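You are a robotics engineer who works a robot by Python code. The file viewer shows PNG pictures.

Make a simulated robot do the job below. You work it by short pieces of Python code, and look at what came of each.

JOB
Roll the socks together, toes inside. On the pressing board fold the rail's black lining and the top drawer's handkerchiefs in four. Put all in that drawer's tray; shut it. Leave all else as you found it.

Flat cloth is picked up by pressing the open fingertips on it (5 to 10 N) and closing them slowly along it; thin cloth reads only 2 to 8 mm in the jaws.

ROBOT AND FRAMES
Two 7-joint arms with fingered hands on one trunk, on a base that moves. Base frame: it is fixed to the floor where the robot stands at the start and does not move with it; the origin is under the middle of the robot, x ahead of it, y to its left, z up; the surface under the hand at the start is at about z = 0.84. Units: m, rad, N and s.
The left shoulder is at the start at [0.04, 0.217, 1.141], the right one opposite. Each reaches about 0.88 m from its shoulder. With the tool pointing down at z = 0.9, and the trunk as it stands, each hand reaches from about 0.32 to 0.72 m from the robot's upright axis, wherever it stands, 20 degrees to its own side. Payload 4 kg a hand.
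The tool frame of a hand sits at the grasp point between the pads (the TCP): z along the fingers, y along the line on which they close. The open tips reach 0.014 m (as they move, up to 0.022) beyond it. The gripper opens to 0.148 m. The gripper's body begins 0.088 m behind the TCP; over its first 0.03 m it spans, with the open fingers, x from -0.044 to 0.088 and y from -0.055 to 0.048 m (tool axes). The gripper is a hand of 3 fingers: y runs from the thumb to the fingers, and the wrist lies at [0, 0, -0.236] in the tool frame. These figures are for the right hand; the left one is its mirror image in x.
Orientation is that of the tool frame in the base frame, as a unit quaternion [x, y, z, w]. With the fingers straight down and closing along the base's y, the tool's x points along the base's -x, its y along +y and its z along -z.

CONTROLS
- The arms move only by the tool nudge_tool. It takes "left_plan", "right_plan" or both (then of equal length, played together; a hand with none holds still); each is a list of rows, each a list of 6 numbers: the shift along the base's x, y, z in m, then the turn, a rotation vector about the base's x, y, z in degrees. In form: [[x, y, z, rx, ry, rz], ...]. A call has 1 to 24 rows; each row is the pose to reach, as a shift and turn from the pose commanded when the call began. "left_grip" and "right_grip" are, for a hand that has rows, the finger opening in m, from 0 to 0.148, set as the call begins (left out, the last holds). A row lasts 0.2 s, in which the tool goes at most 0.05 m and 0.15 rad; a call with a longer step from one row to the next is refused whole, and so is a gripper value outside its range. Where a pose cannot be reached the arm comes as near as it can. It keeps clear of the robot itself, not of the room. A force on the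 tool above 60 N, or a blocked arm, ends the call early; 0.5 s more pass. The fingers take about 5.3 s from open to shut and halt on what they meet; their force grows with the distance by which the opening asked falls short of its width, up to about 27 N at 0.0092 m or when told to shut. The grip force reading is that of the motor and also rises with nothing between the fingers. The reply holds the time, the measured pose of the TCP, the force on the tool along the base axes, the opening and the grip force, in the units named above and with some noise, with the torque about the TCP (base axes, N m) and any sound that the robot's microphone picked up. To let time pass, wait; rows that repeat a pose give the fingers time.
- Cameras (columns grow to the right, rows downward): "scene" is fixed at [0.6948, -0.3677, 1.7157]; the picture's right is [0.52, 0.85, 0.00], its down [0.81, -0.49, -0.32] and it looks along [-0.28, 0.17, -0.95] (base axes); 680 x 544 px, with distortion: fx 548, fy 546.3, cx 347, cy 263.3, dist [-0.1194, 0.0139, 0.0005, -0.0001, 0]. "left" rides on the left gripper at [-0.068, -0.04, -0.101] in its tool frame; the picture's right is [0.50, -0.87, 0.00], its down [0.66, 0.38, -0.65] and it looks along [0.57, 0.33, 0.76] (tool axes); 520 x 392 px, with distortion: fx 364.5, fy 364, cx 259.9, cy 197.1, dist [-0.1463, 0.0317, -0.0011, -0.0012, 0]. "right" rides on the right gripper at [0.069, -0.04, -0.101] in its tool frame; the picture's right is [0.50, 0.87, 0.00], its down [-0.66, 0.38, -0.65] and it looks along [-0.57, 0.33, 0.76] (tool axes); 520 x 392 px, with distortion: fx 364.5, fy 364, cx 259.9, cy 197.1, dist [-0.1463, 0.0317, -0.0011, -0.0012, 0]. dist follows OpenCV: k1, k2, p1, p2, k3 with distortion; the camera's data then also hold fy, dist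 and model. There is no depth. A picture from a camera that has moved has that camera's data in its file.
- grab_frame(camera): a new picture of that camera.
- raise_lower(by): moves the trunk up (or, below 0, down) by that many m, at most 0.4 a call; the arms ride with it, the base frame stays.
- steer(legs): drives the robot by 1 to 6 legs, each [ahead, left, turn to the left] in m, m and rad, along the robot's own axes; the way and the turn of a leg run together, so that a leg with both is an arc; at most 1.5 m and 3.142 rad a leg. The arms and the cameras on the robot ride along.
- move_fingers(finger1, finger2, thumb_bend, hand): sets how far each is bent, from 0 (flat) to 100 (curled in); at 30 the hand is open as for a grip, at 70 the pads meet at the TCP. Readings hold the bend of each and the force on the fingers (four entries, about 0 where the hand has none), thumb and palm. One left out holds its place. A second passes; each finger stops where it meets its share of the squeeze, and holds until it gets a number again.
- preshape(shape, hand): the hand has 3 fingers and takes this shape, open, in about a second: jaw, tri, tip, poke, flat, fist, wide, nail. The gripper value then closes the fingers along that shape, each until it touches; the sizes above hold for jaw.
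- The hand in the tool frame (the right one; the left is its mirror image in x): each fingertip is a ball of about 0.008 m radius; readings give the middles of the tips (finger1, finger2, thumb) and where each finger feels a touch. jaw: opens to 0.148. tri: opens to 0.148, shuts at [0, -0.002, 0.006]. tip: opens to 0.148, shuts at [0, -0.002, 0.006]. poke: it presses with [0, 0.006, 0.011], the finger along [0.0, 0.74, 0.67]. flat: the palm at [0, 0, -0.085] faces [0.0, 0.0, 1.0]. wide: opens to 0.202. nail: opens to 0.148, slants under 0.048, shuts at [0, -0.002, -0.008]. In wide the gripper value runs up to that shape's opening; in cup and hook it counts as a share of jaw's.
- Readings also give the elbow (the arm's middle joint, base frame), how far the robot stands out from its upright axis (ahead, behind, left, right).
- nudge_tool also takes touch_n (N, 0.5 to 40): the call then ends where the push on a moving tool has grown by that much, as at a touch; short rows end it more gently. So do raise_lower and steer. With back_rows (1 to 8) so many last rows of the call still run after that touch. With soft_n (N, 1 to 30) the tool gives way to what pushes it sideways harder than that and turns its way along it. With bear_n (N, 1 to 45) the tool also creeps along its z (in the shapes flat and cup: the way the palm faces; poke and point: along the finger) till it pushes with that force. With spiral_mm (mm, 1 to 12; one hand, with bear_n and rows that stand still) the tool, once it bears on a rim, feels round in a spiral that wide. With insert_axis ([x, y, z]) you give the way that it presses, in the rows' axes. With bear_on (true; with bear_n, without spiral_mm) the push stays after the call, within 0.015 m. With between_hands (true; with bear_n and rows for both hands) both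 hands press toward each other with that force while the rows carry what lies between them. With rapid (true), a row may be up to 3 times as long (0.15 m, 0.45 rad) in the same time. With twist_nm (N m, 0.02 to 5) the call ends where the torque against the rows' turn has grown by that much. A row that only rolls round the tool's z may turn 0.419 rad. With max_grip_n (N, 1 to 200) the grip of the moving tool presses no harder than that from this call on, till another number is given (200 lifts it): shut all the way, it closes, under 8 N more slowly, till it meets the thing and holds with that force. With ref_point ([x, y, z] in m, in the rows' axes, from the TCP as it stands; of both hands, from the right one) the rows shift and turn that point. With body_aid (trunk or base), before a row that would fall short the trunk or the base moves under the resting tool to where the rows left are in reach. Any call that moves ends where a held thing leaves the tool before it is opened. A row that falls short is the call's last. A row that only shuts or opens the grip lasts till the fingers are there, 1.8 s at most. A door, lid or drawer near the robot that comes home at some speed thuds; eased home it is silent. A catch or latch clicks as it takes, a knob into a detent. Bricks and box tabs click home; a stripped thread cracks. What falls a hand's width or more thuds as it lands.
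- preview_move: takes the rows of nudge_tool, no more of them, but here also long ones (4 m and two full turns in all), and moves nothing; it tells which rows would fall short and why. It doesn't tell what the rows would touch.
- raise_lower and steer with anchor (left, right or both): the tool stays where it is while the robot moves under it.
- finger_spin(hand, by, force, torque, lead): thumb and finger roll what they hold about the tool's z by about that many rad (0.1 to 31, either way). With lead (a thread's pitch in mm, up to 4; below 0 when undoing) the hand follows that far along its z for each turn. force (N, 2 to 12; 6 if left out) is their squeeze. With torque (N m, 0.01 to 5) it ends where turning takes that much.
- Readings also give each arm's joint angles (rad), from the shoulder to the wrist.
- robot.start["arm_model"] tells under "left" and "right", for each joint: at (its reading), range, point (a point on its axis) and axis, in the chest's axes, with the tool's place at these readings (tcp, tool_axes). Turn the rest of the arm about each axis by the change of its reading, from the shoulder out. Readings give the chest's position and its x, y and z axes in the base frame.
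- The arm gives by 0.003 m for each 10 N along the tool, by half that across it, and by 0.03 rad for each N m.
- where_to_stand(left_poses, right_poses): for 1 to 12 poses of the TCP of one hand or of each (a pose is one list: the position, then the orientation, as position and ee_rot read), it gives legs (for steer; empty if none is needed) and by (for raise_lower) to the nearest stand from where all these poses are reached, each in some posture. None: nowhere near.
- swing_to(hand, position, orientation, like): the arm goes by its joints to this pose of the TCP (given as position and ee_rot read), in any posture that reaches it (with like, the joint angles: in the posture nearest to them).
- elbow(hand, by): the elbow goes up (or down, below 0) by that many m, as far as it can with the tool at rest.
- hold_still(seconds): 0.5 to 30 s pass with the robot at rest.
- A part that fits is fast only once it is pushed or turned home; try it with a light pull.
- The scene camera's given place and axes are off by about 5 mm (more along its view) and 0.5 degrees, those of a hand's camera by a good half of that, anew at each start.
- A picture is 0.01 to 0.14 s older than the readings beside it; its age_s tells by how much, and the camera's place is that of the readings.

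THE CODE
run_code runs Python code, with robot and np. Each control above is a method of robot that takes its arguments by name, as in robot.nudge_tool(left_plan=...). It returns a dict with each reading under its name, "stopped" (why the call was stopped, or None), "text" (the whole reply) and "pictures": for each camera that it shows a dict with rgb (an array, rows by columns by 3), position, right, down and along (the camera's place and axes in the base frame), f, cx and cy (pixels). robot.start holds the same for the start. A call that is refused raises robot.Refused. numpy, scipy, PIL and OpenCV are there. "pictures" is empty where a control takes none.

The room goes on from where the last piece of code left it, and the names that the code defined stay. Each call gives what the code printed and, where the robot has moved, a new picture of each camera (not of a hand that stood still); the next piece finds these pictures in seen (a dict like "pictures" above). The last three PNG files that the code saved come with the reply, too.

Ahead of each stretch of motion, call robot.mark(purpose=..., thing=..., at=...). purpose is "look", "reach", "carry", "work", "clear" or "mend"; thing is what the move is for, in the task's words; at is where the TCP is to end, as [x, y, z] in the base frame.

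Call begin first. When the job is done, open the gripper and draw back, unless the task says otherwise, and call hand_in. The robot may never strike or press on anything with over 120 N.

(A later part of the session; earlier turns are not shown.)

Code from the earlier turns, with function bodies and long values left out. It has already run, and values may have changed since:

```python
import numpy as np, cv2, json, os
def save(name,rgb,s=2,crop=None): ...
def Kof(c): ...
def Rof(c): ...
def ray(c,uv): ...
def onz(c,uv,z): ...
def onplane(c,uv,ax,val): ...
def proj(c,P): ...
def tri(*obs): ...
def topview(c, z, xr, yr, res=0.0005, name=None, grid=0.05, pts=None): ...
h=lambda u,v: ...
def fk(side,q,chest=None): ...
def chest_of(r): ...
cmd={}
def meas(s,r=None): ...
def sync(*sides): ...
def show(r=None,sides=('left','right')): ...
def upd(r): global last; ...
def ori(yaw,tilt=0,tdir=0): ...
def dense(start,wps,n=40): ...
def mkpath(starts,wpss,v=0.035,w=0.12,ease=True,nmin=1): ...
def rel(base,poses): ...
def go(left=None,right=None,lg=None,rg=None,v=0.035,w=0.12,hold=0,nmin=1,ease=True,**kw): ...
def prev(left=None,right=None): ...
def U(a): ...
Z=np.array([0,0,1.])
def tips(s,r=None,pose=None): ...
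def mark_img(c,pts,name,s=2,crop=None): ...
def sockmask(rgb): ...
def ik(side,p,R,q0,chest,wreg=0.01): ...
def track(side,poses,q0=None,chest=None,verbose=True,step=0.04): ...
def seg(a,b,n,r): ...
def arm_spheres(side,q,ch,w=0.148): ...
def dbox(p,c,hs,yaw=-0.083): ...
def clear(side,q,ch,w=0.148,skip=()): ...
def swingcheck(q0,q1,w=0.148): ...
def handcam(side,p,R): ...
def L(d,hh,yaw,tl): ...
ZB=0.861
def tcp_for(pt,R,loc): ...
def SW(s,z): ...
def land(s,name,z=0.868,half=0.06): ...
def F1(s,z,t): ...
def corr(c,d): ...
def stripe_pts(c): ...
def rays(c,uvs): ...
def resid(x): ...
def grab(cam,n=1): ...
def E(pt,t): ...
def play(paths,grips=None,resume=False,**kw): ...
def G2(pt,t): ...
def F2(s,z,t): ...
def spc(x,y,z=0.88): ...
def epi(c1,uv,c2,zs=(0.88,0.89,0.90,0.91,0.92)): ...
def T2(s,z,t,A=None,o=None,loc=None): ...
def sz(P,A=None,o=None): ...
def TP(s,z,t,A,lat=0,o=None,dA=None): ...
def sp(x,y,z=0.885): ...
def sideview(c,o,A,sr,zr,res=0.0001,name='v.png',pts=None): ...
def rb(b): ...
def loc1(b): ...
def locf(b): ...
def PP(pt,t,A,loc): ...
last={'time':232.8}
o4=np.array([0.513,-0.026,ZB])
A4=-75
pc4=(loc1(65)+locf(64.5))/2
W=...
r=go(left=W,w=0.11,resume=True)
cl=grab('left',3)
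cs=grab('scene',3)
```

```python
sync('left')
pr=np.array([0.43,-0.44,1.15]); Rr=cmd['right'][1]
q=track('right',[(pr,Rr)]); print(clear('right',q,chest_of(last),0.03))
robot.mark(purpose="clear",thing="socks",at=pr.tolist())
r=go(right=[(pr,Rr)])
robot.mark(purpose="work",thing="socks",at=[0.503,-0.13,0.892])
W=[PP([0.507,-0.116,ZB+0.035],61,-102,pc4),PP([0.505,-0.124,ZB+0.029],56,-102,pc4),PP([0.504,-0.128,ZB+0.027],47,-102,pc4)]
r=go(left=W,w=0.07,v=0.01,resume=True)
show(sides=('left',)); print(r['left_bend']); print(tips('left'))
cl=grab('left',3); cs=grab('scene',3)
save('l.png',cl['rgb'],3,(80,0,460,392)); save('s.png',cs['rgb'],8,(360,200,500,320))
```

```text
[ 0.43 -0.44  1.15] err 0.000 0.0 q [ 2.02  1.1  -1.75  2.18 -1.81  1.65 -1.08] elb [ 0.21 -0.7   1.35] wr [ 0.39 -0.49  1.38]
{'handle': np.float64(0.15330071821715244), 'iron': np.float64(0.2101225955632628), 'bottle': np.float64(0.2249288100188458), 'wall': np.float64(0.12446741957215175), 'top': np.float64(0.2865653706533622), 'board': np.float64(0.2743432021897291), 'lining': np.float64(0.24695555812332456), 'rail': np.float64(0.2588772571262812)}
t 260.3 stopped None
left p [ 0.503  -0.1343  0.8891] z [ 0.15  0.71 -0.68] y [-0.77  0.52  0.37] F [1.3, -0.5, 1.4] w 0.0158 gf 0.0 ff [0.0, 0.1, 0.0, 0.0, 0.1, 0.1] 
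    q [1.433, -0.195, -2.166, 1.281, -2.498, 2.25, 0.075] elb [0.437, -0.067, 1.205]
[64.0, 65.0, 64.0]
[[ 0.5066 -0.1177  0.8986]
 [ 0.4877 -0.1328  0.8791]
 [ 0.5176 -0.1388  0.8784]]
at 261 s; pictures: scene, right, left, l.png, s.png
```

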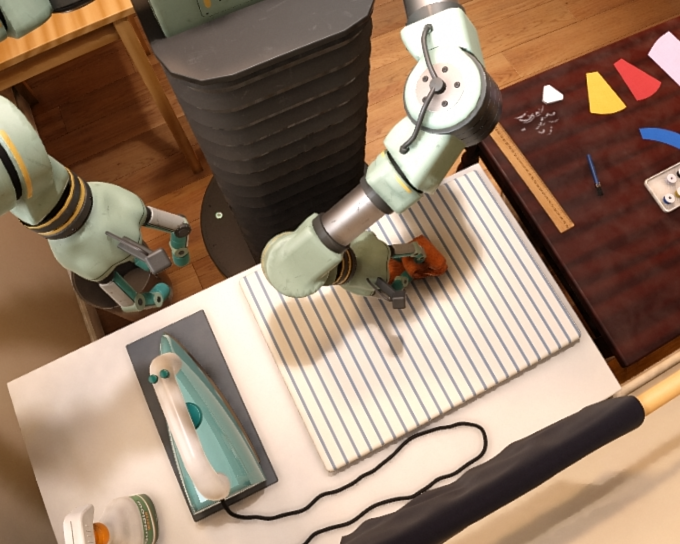

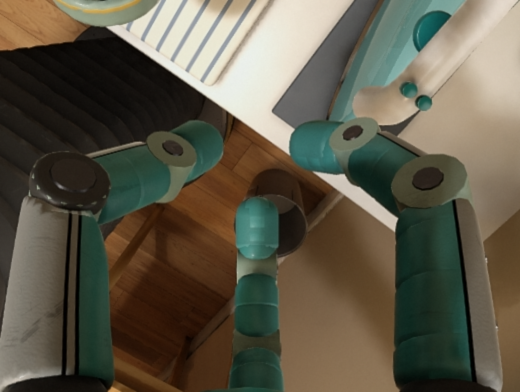

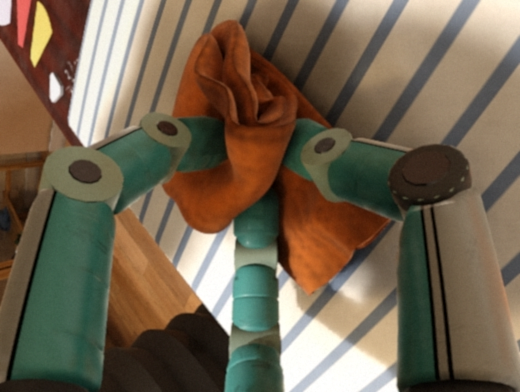

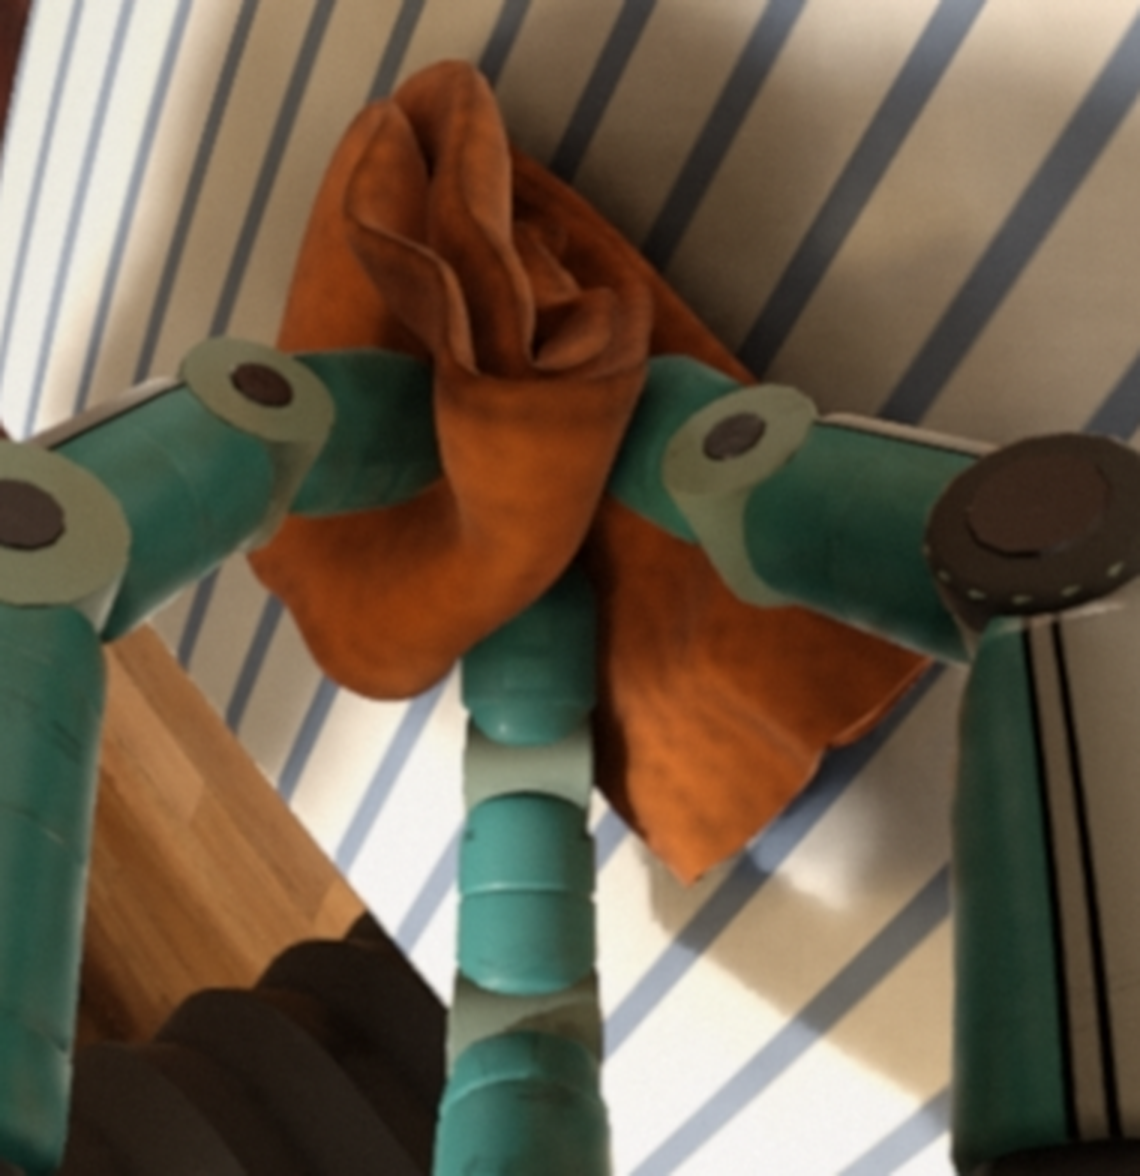

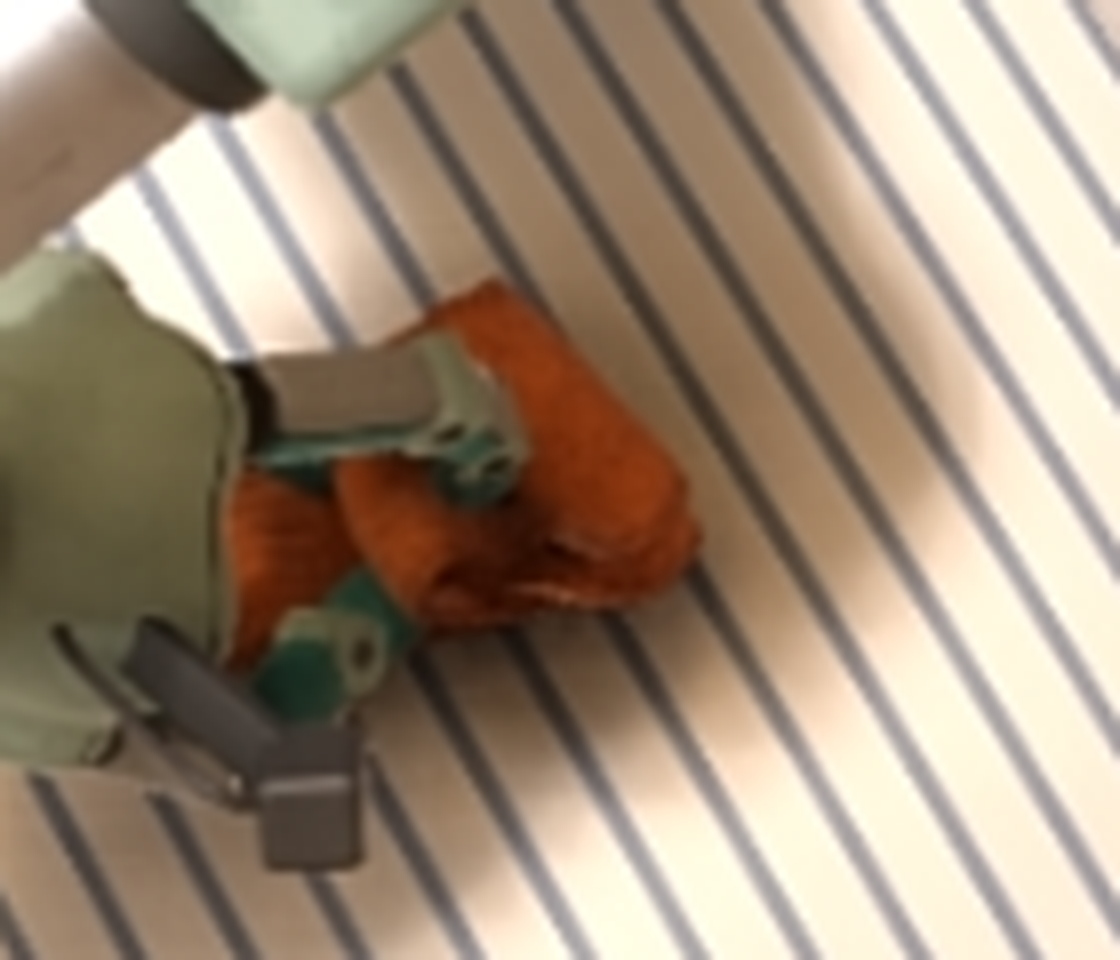

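```python
robot.mark(purpose="work",thing="socks",at=[0.503,-0.138,0.886])
r=upd(robot.move_fingers(finger2=53,thumb_bend=53,hand='left')); print(r['left_bend'],r['time'],r['left_finger forces'])
l1=np.array(r['left_fingertips'][0]); p0,R0=cmd['left']; t1=p0+R0.apply(l1); print(t1)
W=[PP(t1+Z*-0.005+U(-102)*0.002,32,-102,l1),PP(t1+Z*-0.014+U(-102)*0.005,12,-102,l1)]
r=go(left=W,w=0.08,resume=True)
show(sides=('left',)); print(r['left_bend']); print(tips('left'))
cl=grab('left',3); cs=grab('scene',3)
save('l.png',cl['rgb'],3,(80,0,460,392)); save('s.png',cs['rgb'],8,(360,200,500,320))
```

```text
[64.0, 55.0, 53.0] 261.5 [0.0, 0.0, 0.1, 0.0, 2.2, 0.1]
[ 0.506  -0.1184  0.8987]
t 264.2 stopped None
left p [ 0.5018 -0.1414  0.8875] z [ 0.05  0.2  -0.98] y [-0.74  0.66  0.1 ] F [0.8, 0.2, 3.3] w 0.0364 gf 0.0 ff [0.0, 0.0, 0.1, 0.1, 0.0, 0.1] 
    q [1.353, 0.23, -1.758, 1.662, -2.471, 1.897, 0.218] elb [0.454, 0.082, 1.186]
[64.0, 53.0, 53.0]
[[ 0.5059 -0.1224  0.8856]
 [ 0.4652 -0.1526  0.8773]
 [ 0.5324 -0.1667  0.8769]]
at 264 s; pictures: scene, left, l.png, s.png
```

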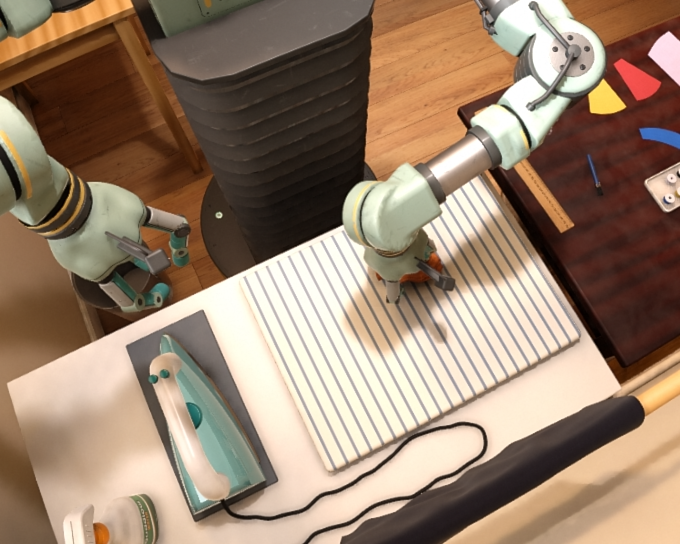

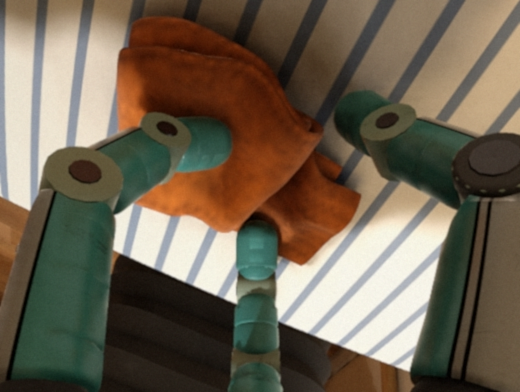

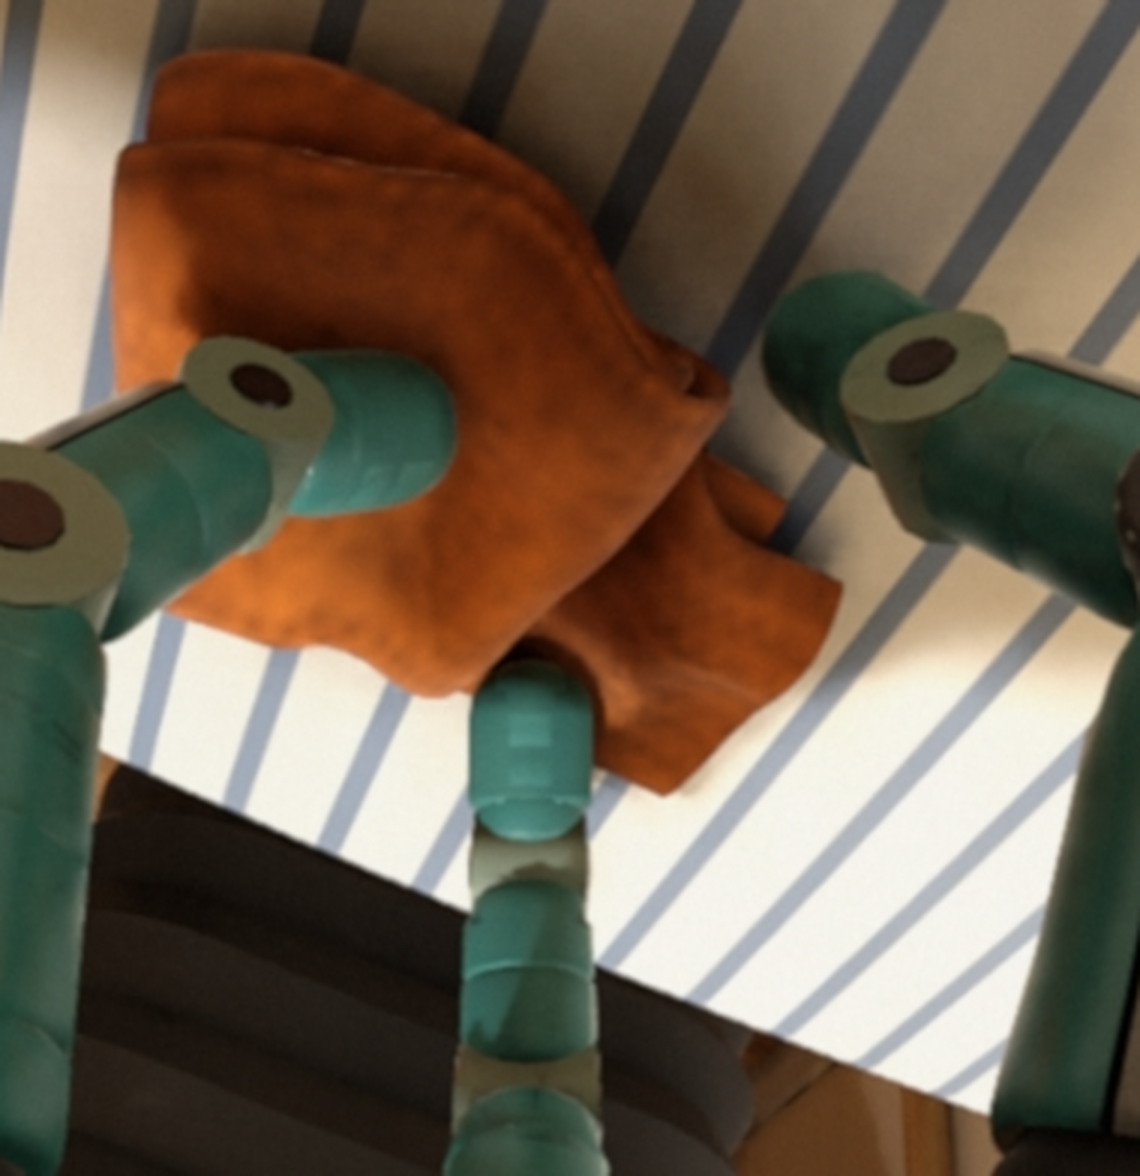

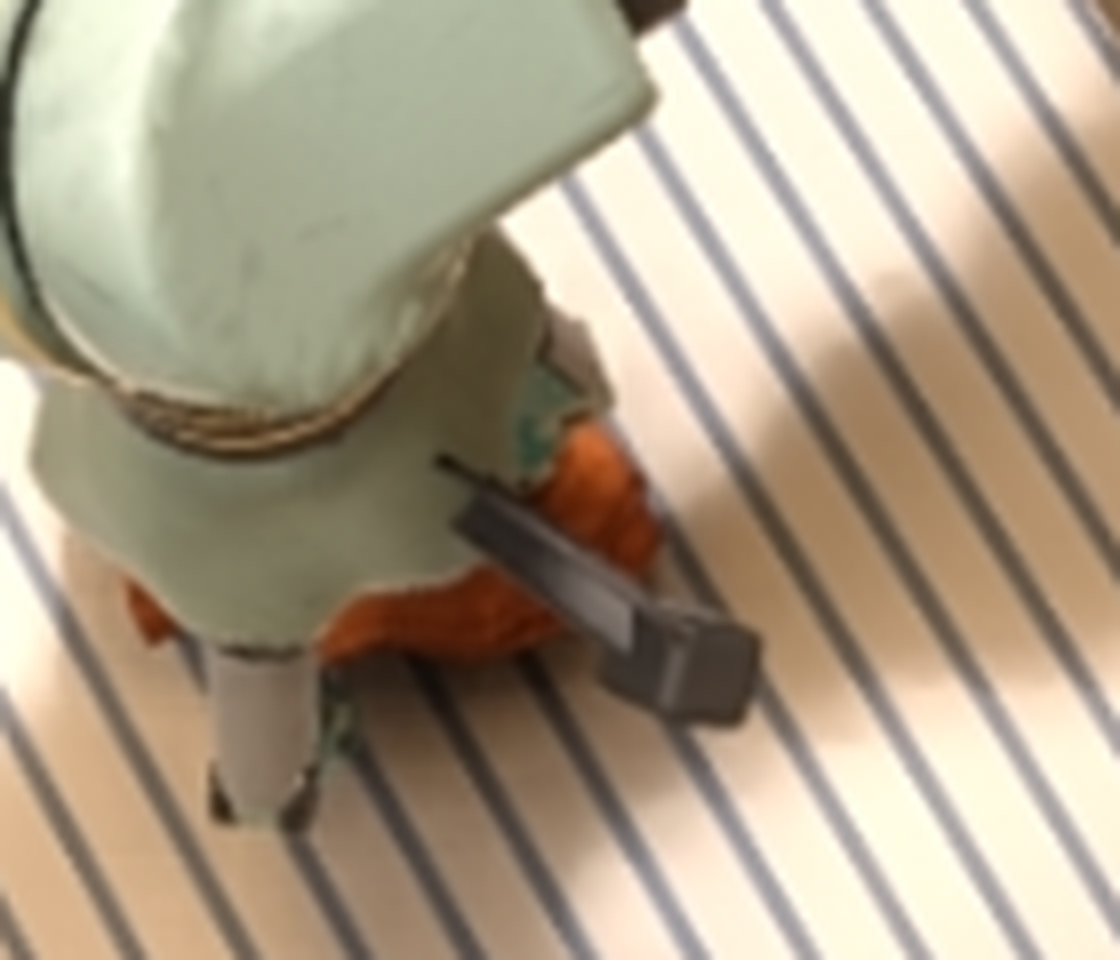

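```python
robot.mark(purpose="reach",thing="socks",at=[0.512,-0.10,0.94])
p0,R0=cmd['left']
r=go(left=[(p0+[0,-0.002,0.012],R0),(p0+[0,-0.002,0.03],ori(138,6,-102))],v=0.008,resume=True)
cl0=grab('left',2); save('l0.png',cl0['rgb'],2)
r=go(left=[(np.array([0.507,-0.125,0.94]),ori(138,-8,-102)),(np.array([0.512,-0.10,0.94]),ori(138,-28,-102))],resume=True)
show(sides=('left',)); print(r['left_bend']); print(tips('left'))
cl=grab('left',3); cs=grab('scene',3)
save('l.png',cl['rgb'],2.5); topview(cs,0.885,(0.42,0.62),(-0.24,0.0),0.00022,'s.png',grid=0.02)
```

```text
t 268.3 stopped None
left p [ 0.5122 -0.0987  0.9405] z [-0.1  -0.46 -0.88] y [-0.75  0.61 -0.24] F [-0.1, -0.6, 0.7] w 0.0364 gf 0.1 ff [0.0, 0.1, 0.0, 0.1, 0.0, 0.0] 
    q [1.112, 0.705, -1.288, 1.806, -2.033, 1.47, -0.08] elb [0.385, 0.249, 1.146]
[64.0, 53.0, 53.0]
[[ 0.5151 -0.0853  0.9266]
 [ 0.4752 -0.1122  0.9446]
 [ 0.5424 -0.1264  0.9442]]
at 268 s; pictures: scene, left, l0.png, l.png, s.png
```

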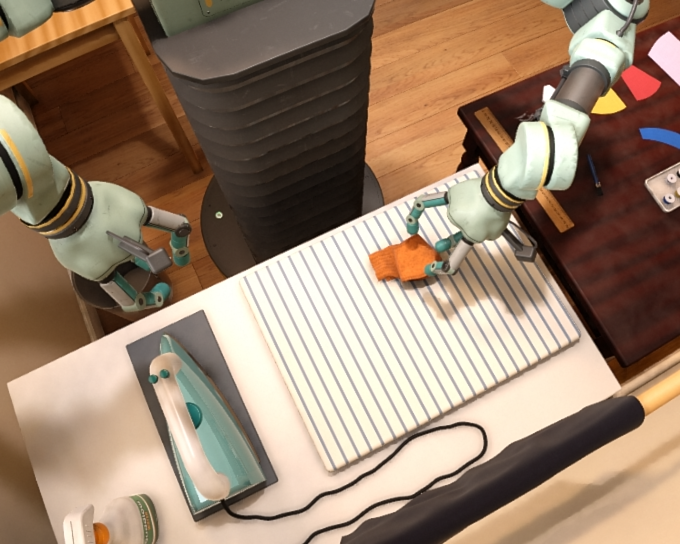

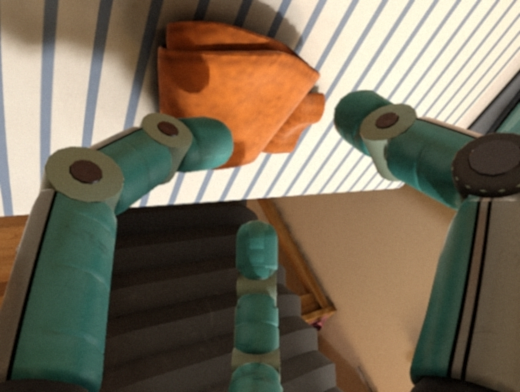

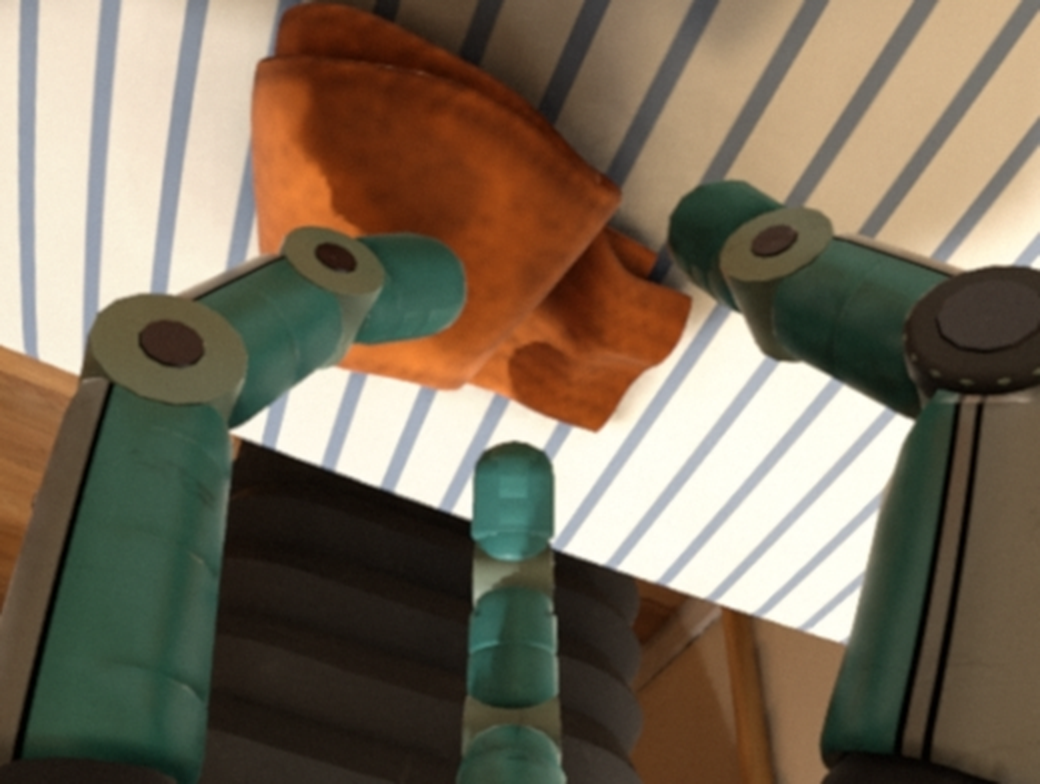

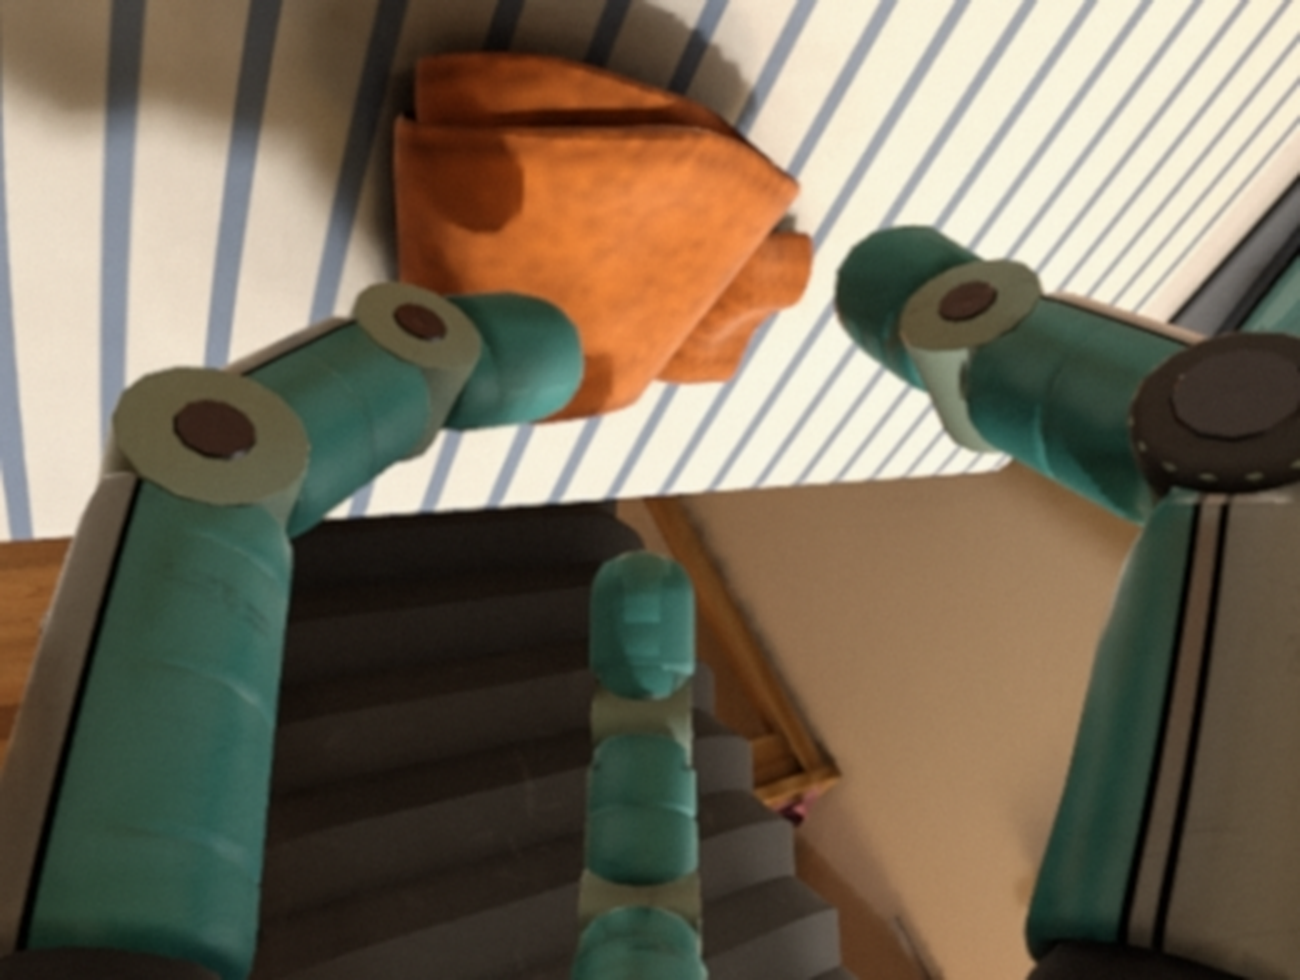

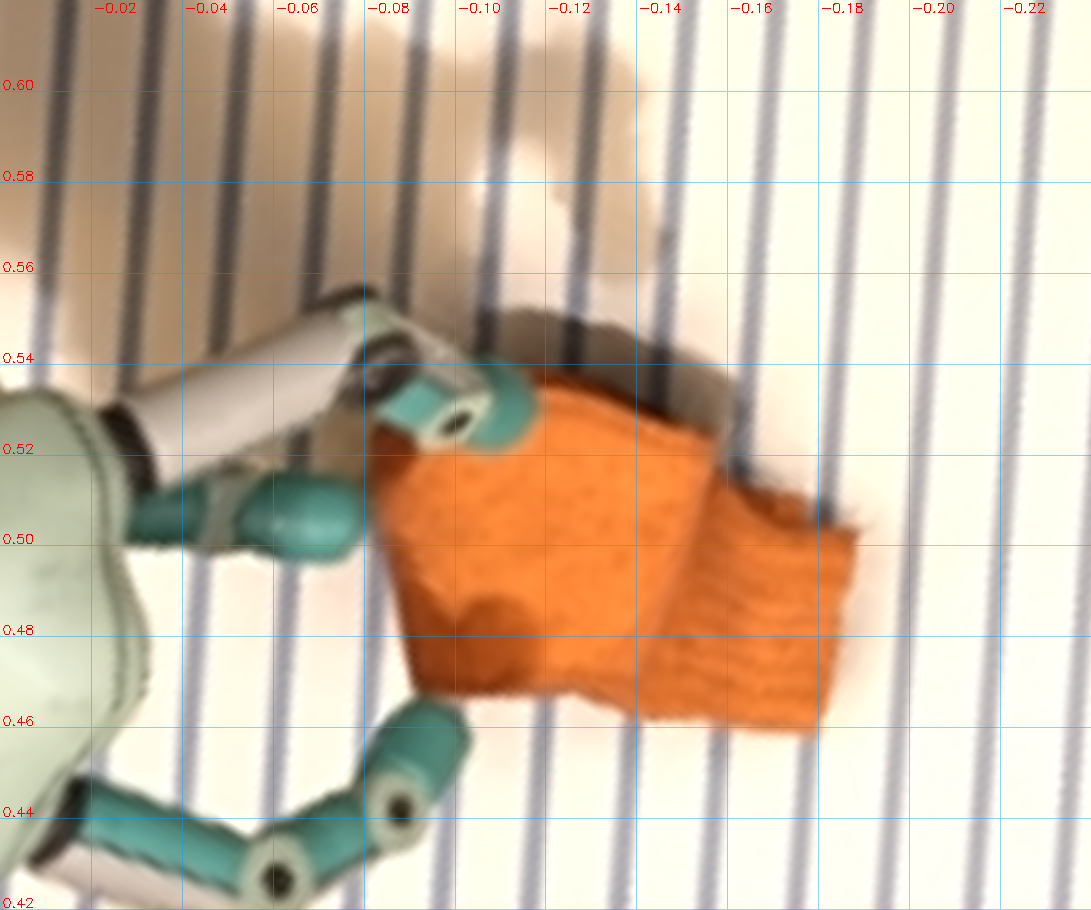

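```python
print('front far',tri((cl,(797/2.5,187/2.5)),(cl0,(620/2,195/2)),(cs,sp(0.523,-0.157))))
print('rear far B',tri((cl,(398/2.5,120/2.5)),(cl0,(258/2,62/2))))
print('rear far A',tri((cl,(420/2.5,57/2.5)),(cl0,(285/2,10/2))))
print('front near',tri((cl,(632/2.5,403/2.5)),(cl0,(460/2,387/2))))
print('cuff near',tri((cl,(735/2.5,378/2.5)),(cl0,(597/2,430/2)),(cs,sp(0.459,-0.18))))
print('cuff far',tri((cl,(810/2.5,238/2.5)),(cl0,(690/2,296/2)),(cs,sp(0.503,-0.188))))
save('s.png',cs['rgb'],10,(355,215,465,300))
save('l.png',(255*(cl['rgb']/255.)**0.7).astype(np.uint8),5,(130,0,350,190))
```

```text
front far (array([ 0.5243, -0.1569,  0.8858]), [0.0006, 0.0015, 0.0011])
rear far B (array([ 0.5247, -0.0791,  0.876 ]), [0.0001, 0.0001])
rear far A (array([ 0.5351, -0.0819,  0.873 ]), [0.0004, 0.0004])
front near (array([ 0.4686, -0.1386,  0.8882]), [0.0013, 0.0013])
cuff near (array([ 0.4581, -0.1783,  0.8744]), [0.0018, 0.0012, 0.0021])
cuff far (array([ 0.5007, -0.1847,  0.869 ]), [0.0006, 0.0014, 0.0013])
at 268 s; pictures: s.png, l.png
```

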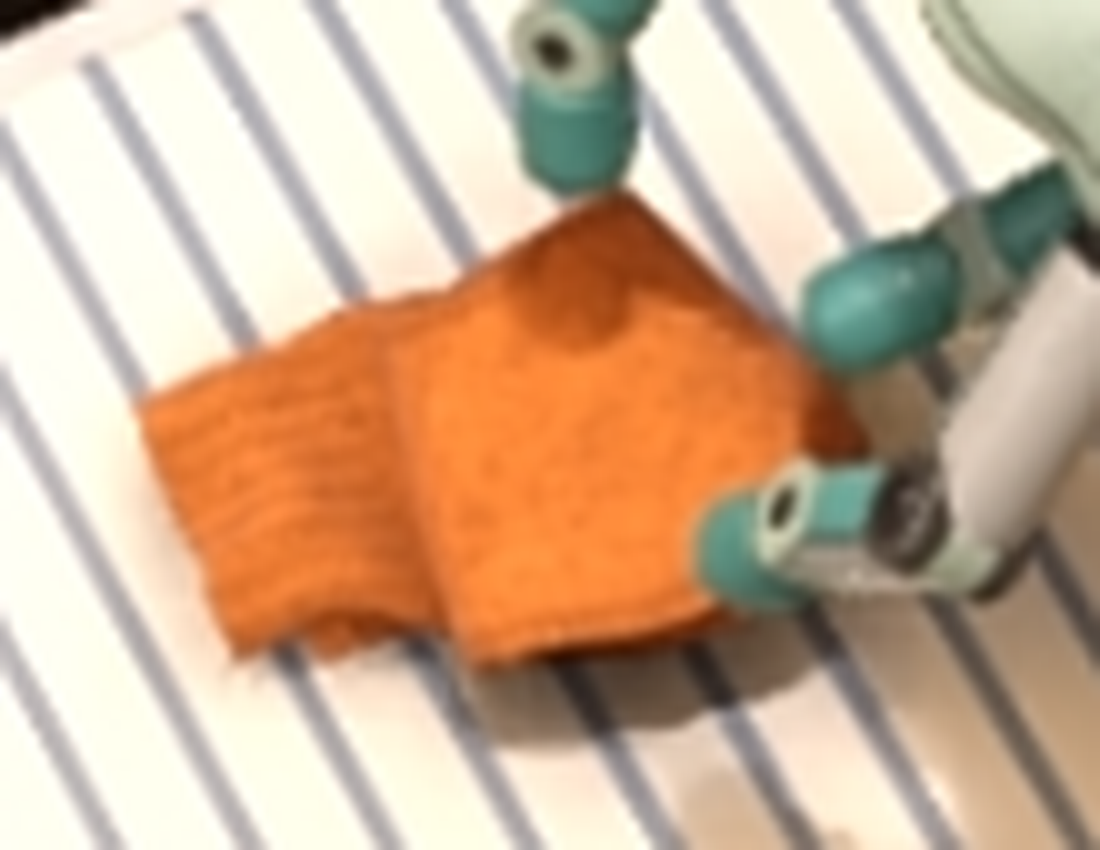

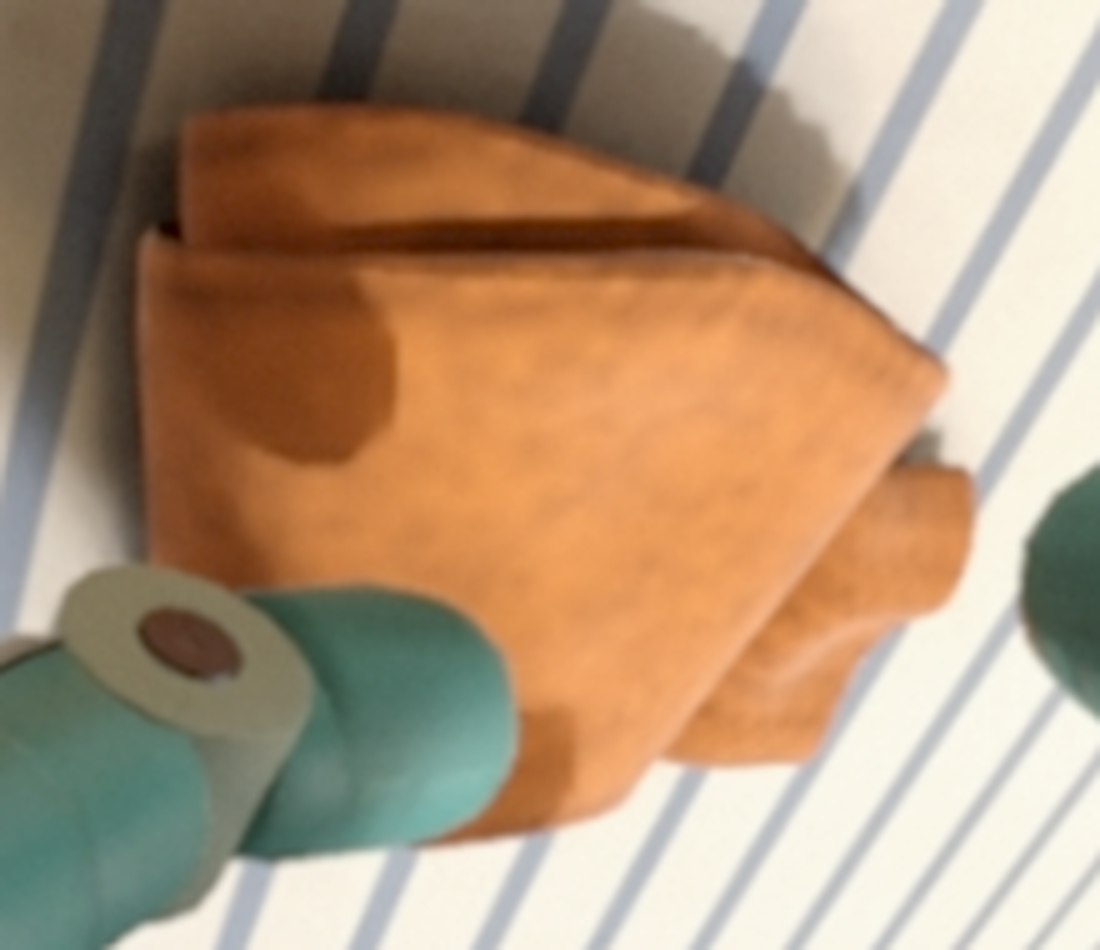

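```python
o5=np.array([0.498,-0.0835,ZB]); A5=-94
g5=PP(o5+U(A5)*0.038+Z*0.036,-27.5,A5,locf(65)); R5=g5[1]
print(sz(np.array([g5[0]+R5.apply(loc1(49)),g5[0]+R5.apply(locf(65))]),A5,o5))
robot.mark(purpose="reach",thing="socks",at=g5[0].round(3).tolist())
r=upd(robot.move_fingers(finger1=49,finger2=65,thumb_bend=65,hand='left')); print(r['left_bend'])
r=go(left=[(g5[0]+Z*0.028-U(A5)*0.005,R5),(g5[0]+Z*0.012-U(A5)*0.004,R5),g5],v=0.02,w=0.07,nmin=6,resume=True)
show(sides=('left',)); print(r['left_bend']); print(sz(tips('left'),A5,o5))
cl=grab('left',3); cs=grab('scene',3)
save('l.png',cl['rgb'],3,(80,0,460,330)); save('s.png',cs['rgb'],8,(345,200,485,320))
```

```text
[[-0.0112, -0.0, 0.0104], [0.038, -0.0, 0.036]]
[49.0, 65.0, 65.0]
t 271.1 stopped None
left p [ 0.4964 -0.11    0.8988] z [-0.03 -0.46 -0.89] y [-0.83  0.5  -0.23] F [0.5, -0.1, 0.9] w 0.0421 gf 0.1 ff [0.1, 0.0, 0.0, 0.0, 0.1, 0.0] 
    q [0.984, 0.693, -1.267, 1.869, -2.197, 1.4, 0.147] elb [0.369, 0.246, 1.112]
[49.0, 65.0, 65.0]
[[-0.0123, 0.0012, 0.0107], [0.0366, -0.0152, 0.0365], [0.037, 0.0159, 0.037]]
at 271 s; pictures: scene, left, l.png, s.png
```

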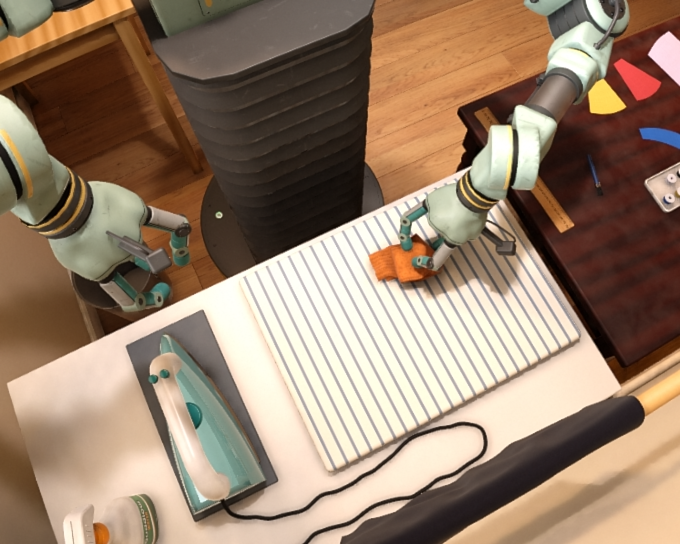

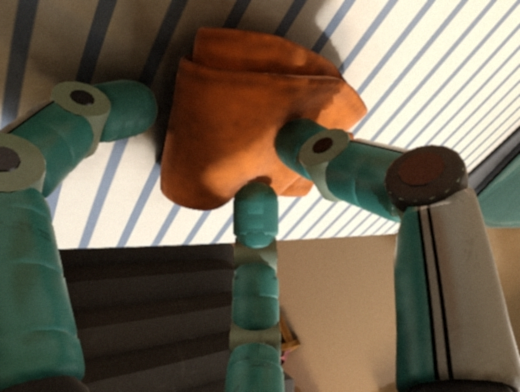

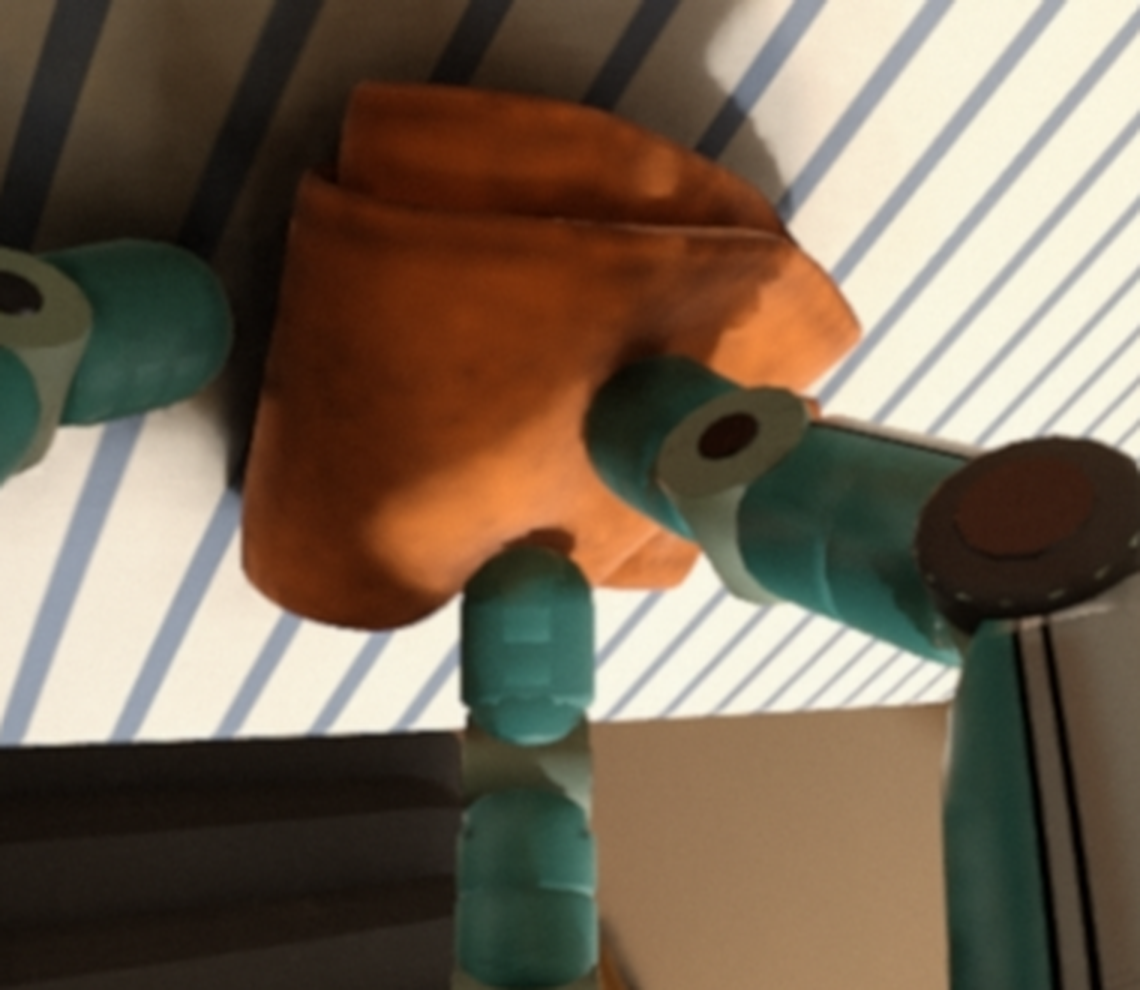

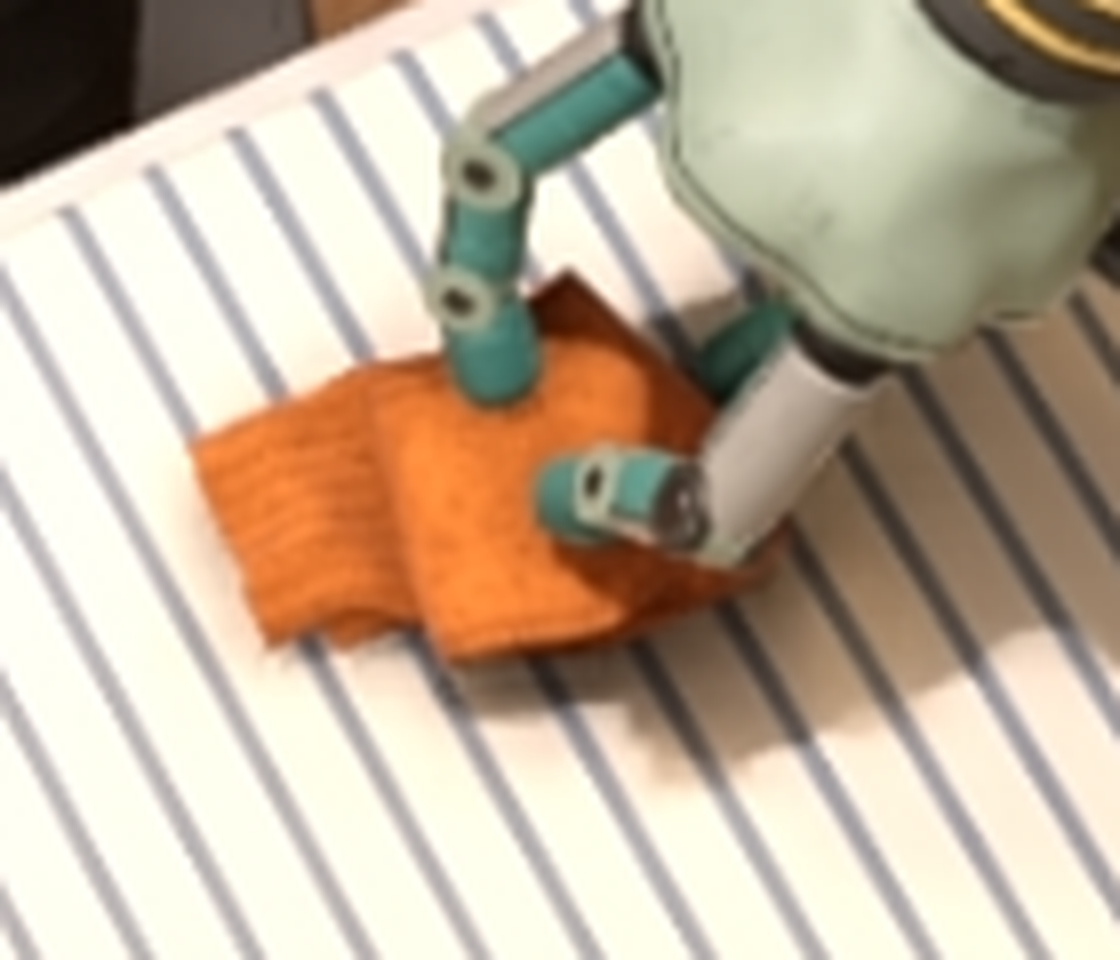

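```python
robot.mark(purpose="work",thing="socks",at=[0.496,-0.11,0.899])
r=upd(robot.move_fingers(finger1=63,hand='left')); print(r['left_bend'],r['time'])
if r['left_bend'][0]<61:
    r=upd(robot.move_fingers(finger1=63,hand='left')); print(r['left_bend'],r['time'])
show(sides=('left',)); print(r['left_bend']); print(sz(tips('left'),A5,o5))
cl=grab('left',3); cs=grab('scene',3)
save('l.png',cl['rgb'],3,(80,0,460,330)); save('s.png',cs['rgb'],8,(345,200,485,320))
```

```text
[62.0, 65.0, 65.0] 272.1
t 272.1 stopped None
left p [ 0.4963 -0.1102  0.8987] z [-0.03 -0.46 -0.89] y [-0.83  0.5  -0.23] F [0.8, 0.2, 1.2] w 0.0191 gf 0.0 ff [0.0, 0.1, 0.0, 0.0, 0.1, 0.0] 
    q [0.984, 0.693, -1.267, 1.871, -2.197, 1.398, 0.148] elb [0.369, 0.246, 1.112]
[62.0, 65.0, 65.0]
[[0.0103, 0.0006, 0.0206], [0.0368, -0.0153, 0.0364], [0.0372, 0.0158, 0.0369]]
at 272 s; pictures: scene, left, l.png, s.png
```

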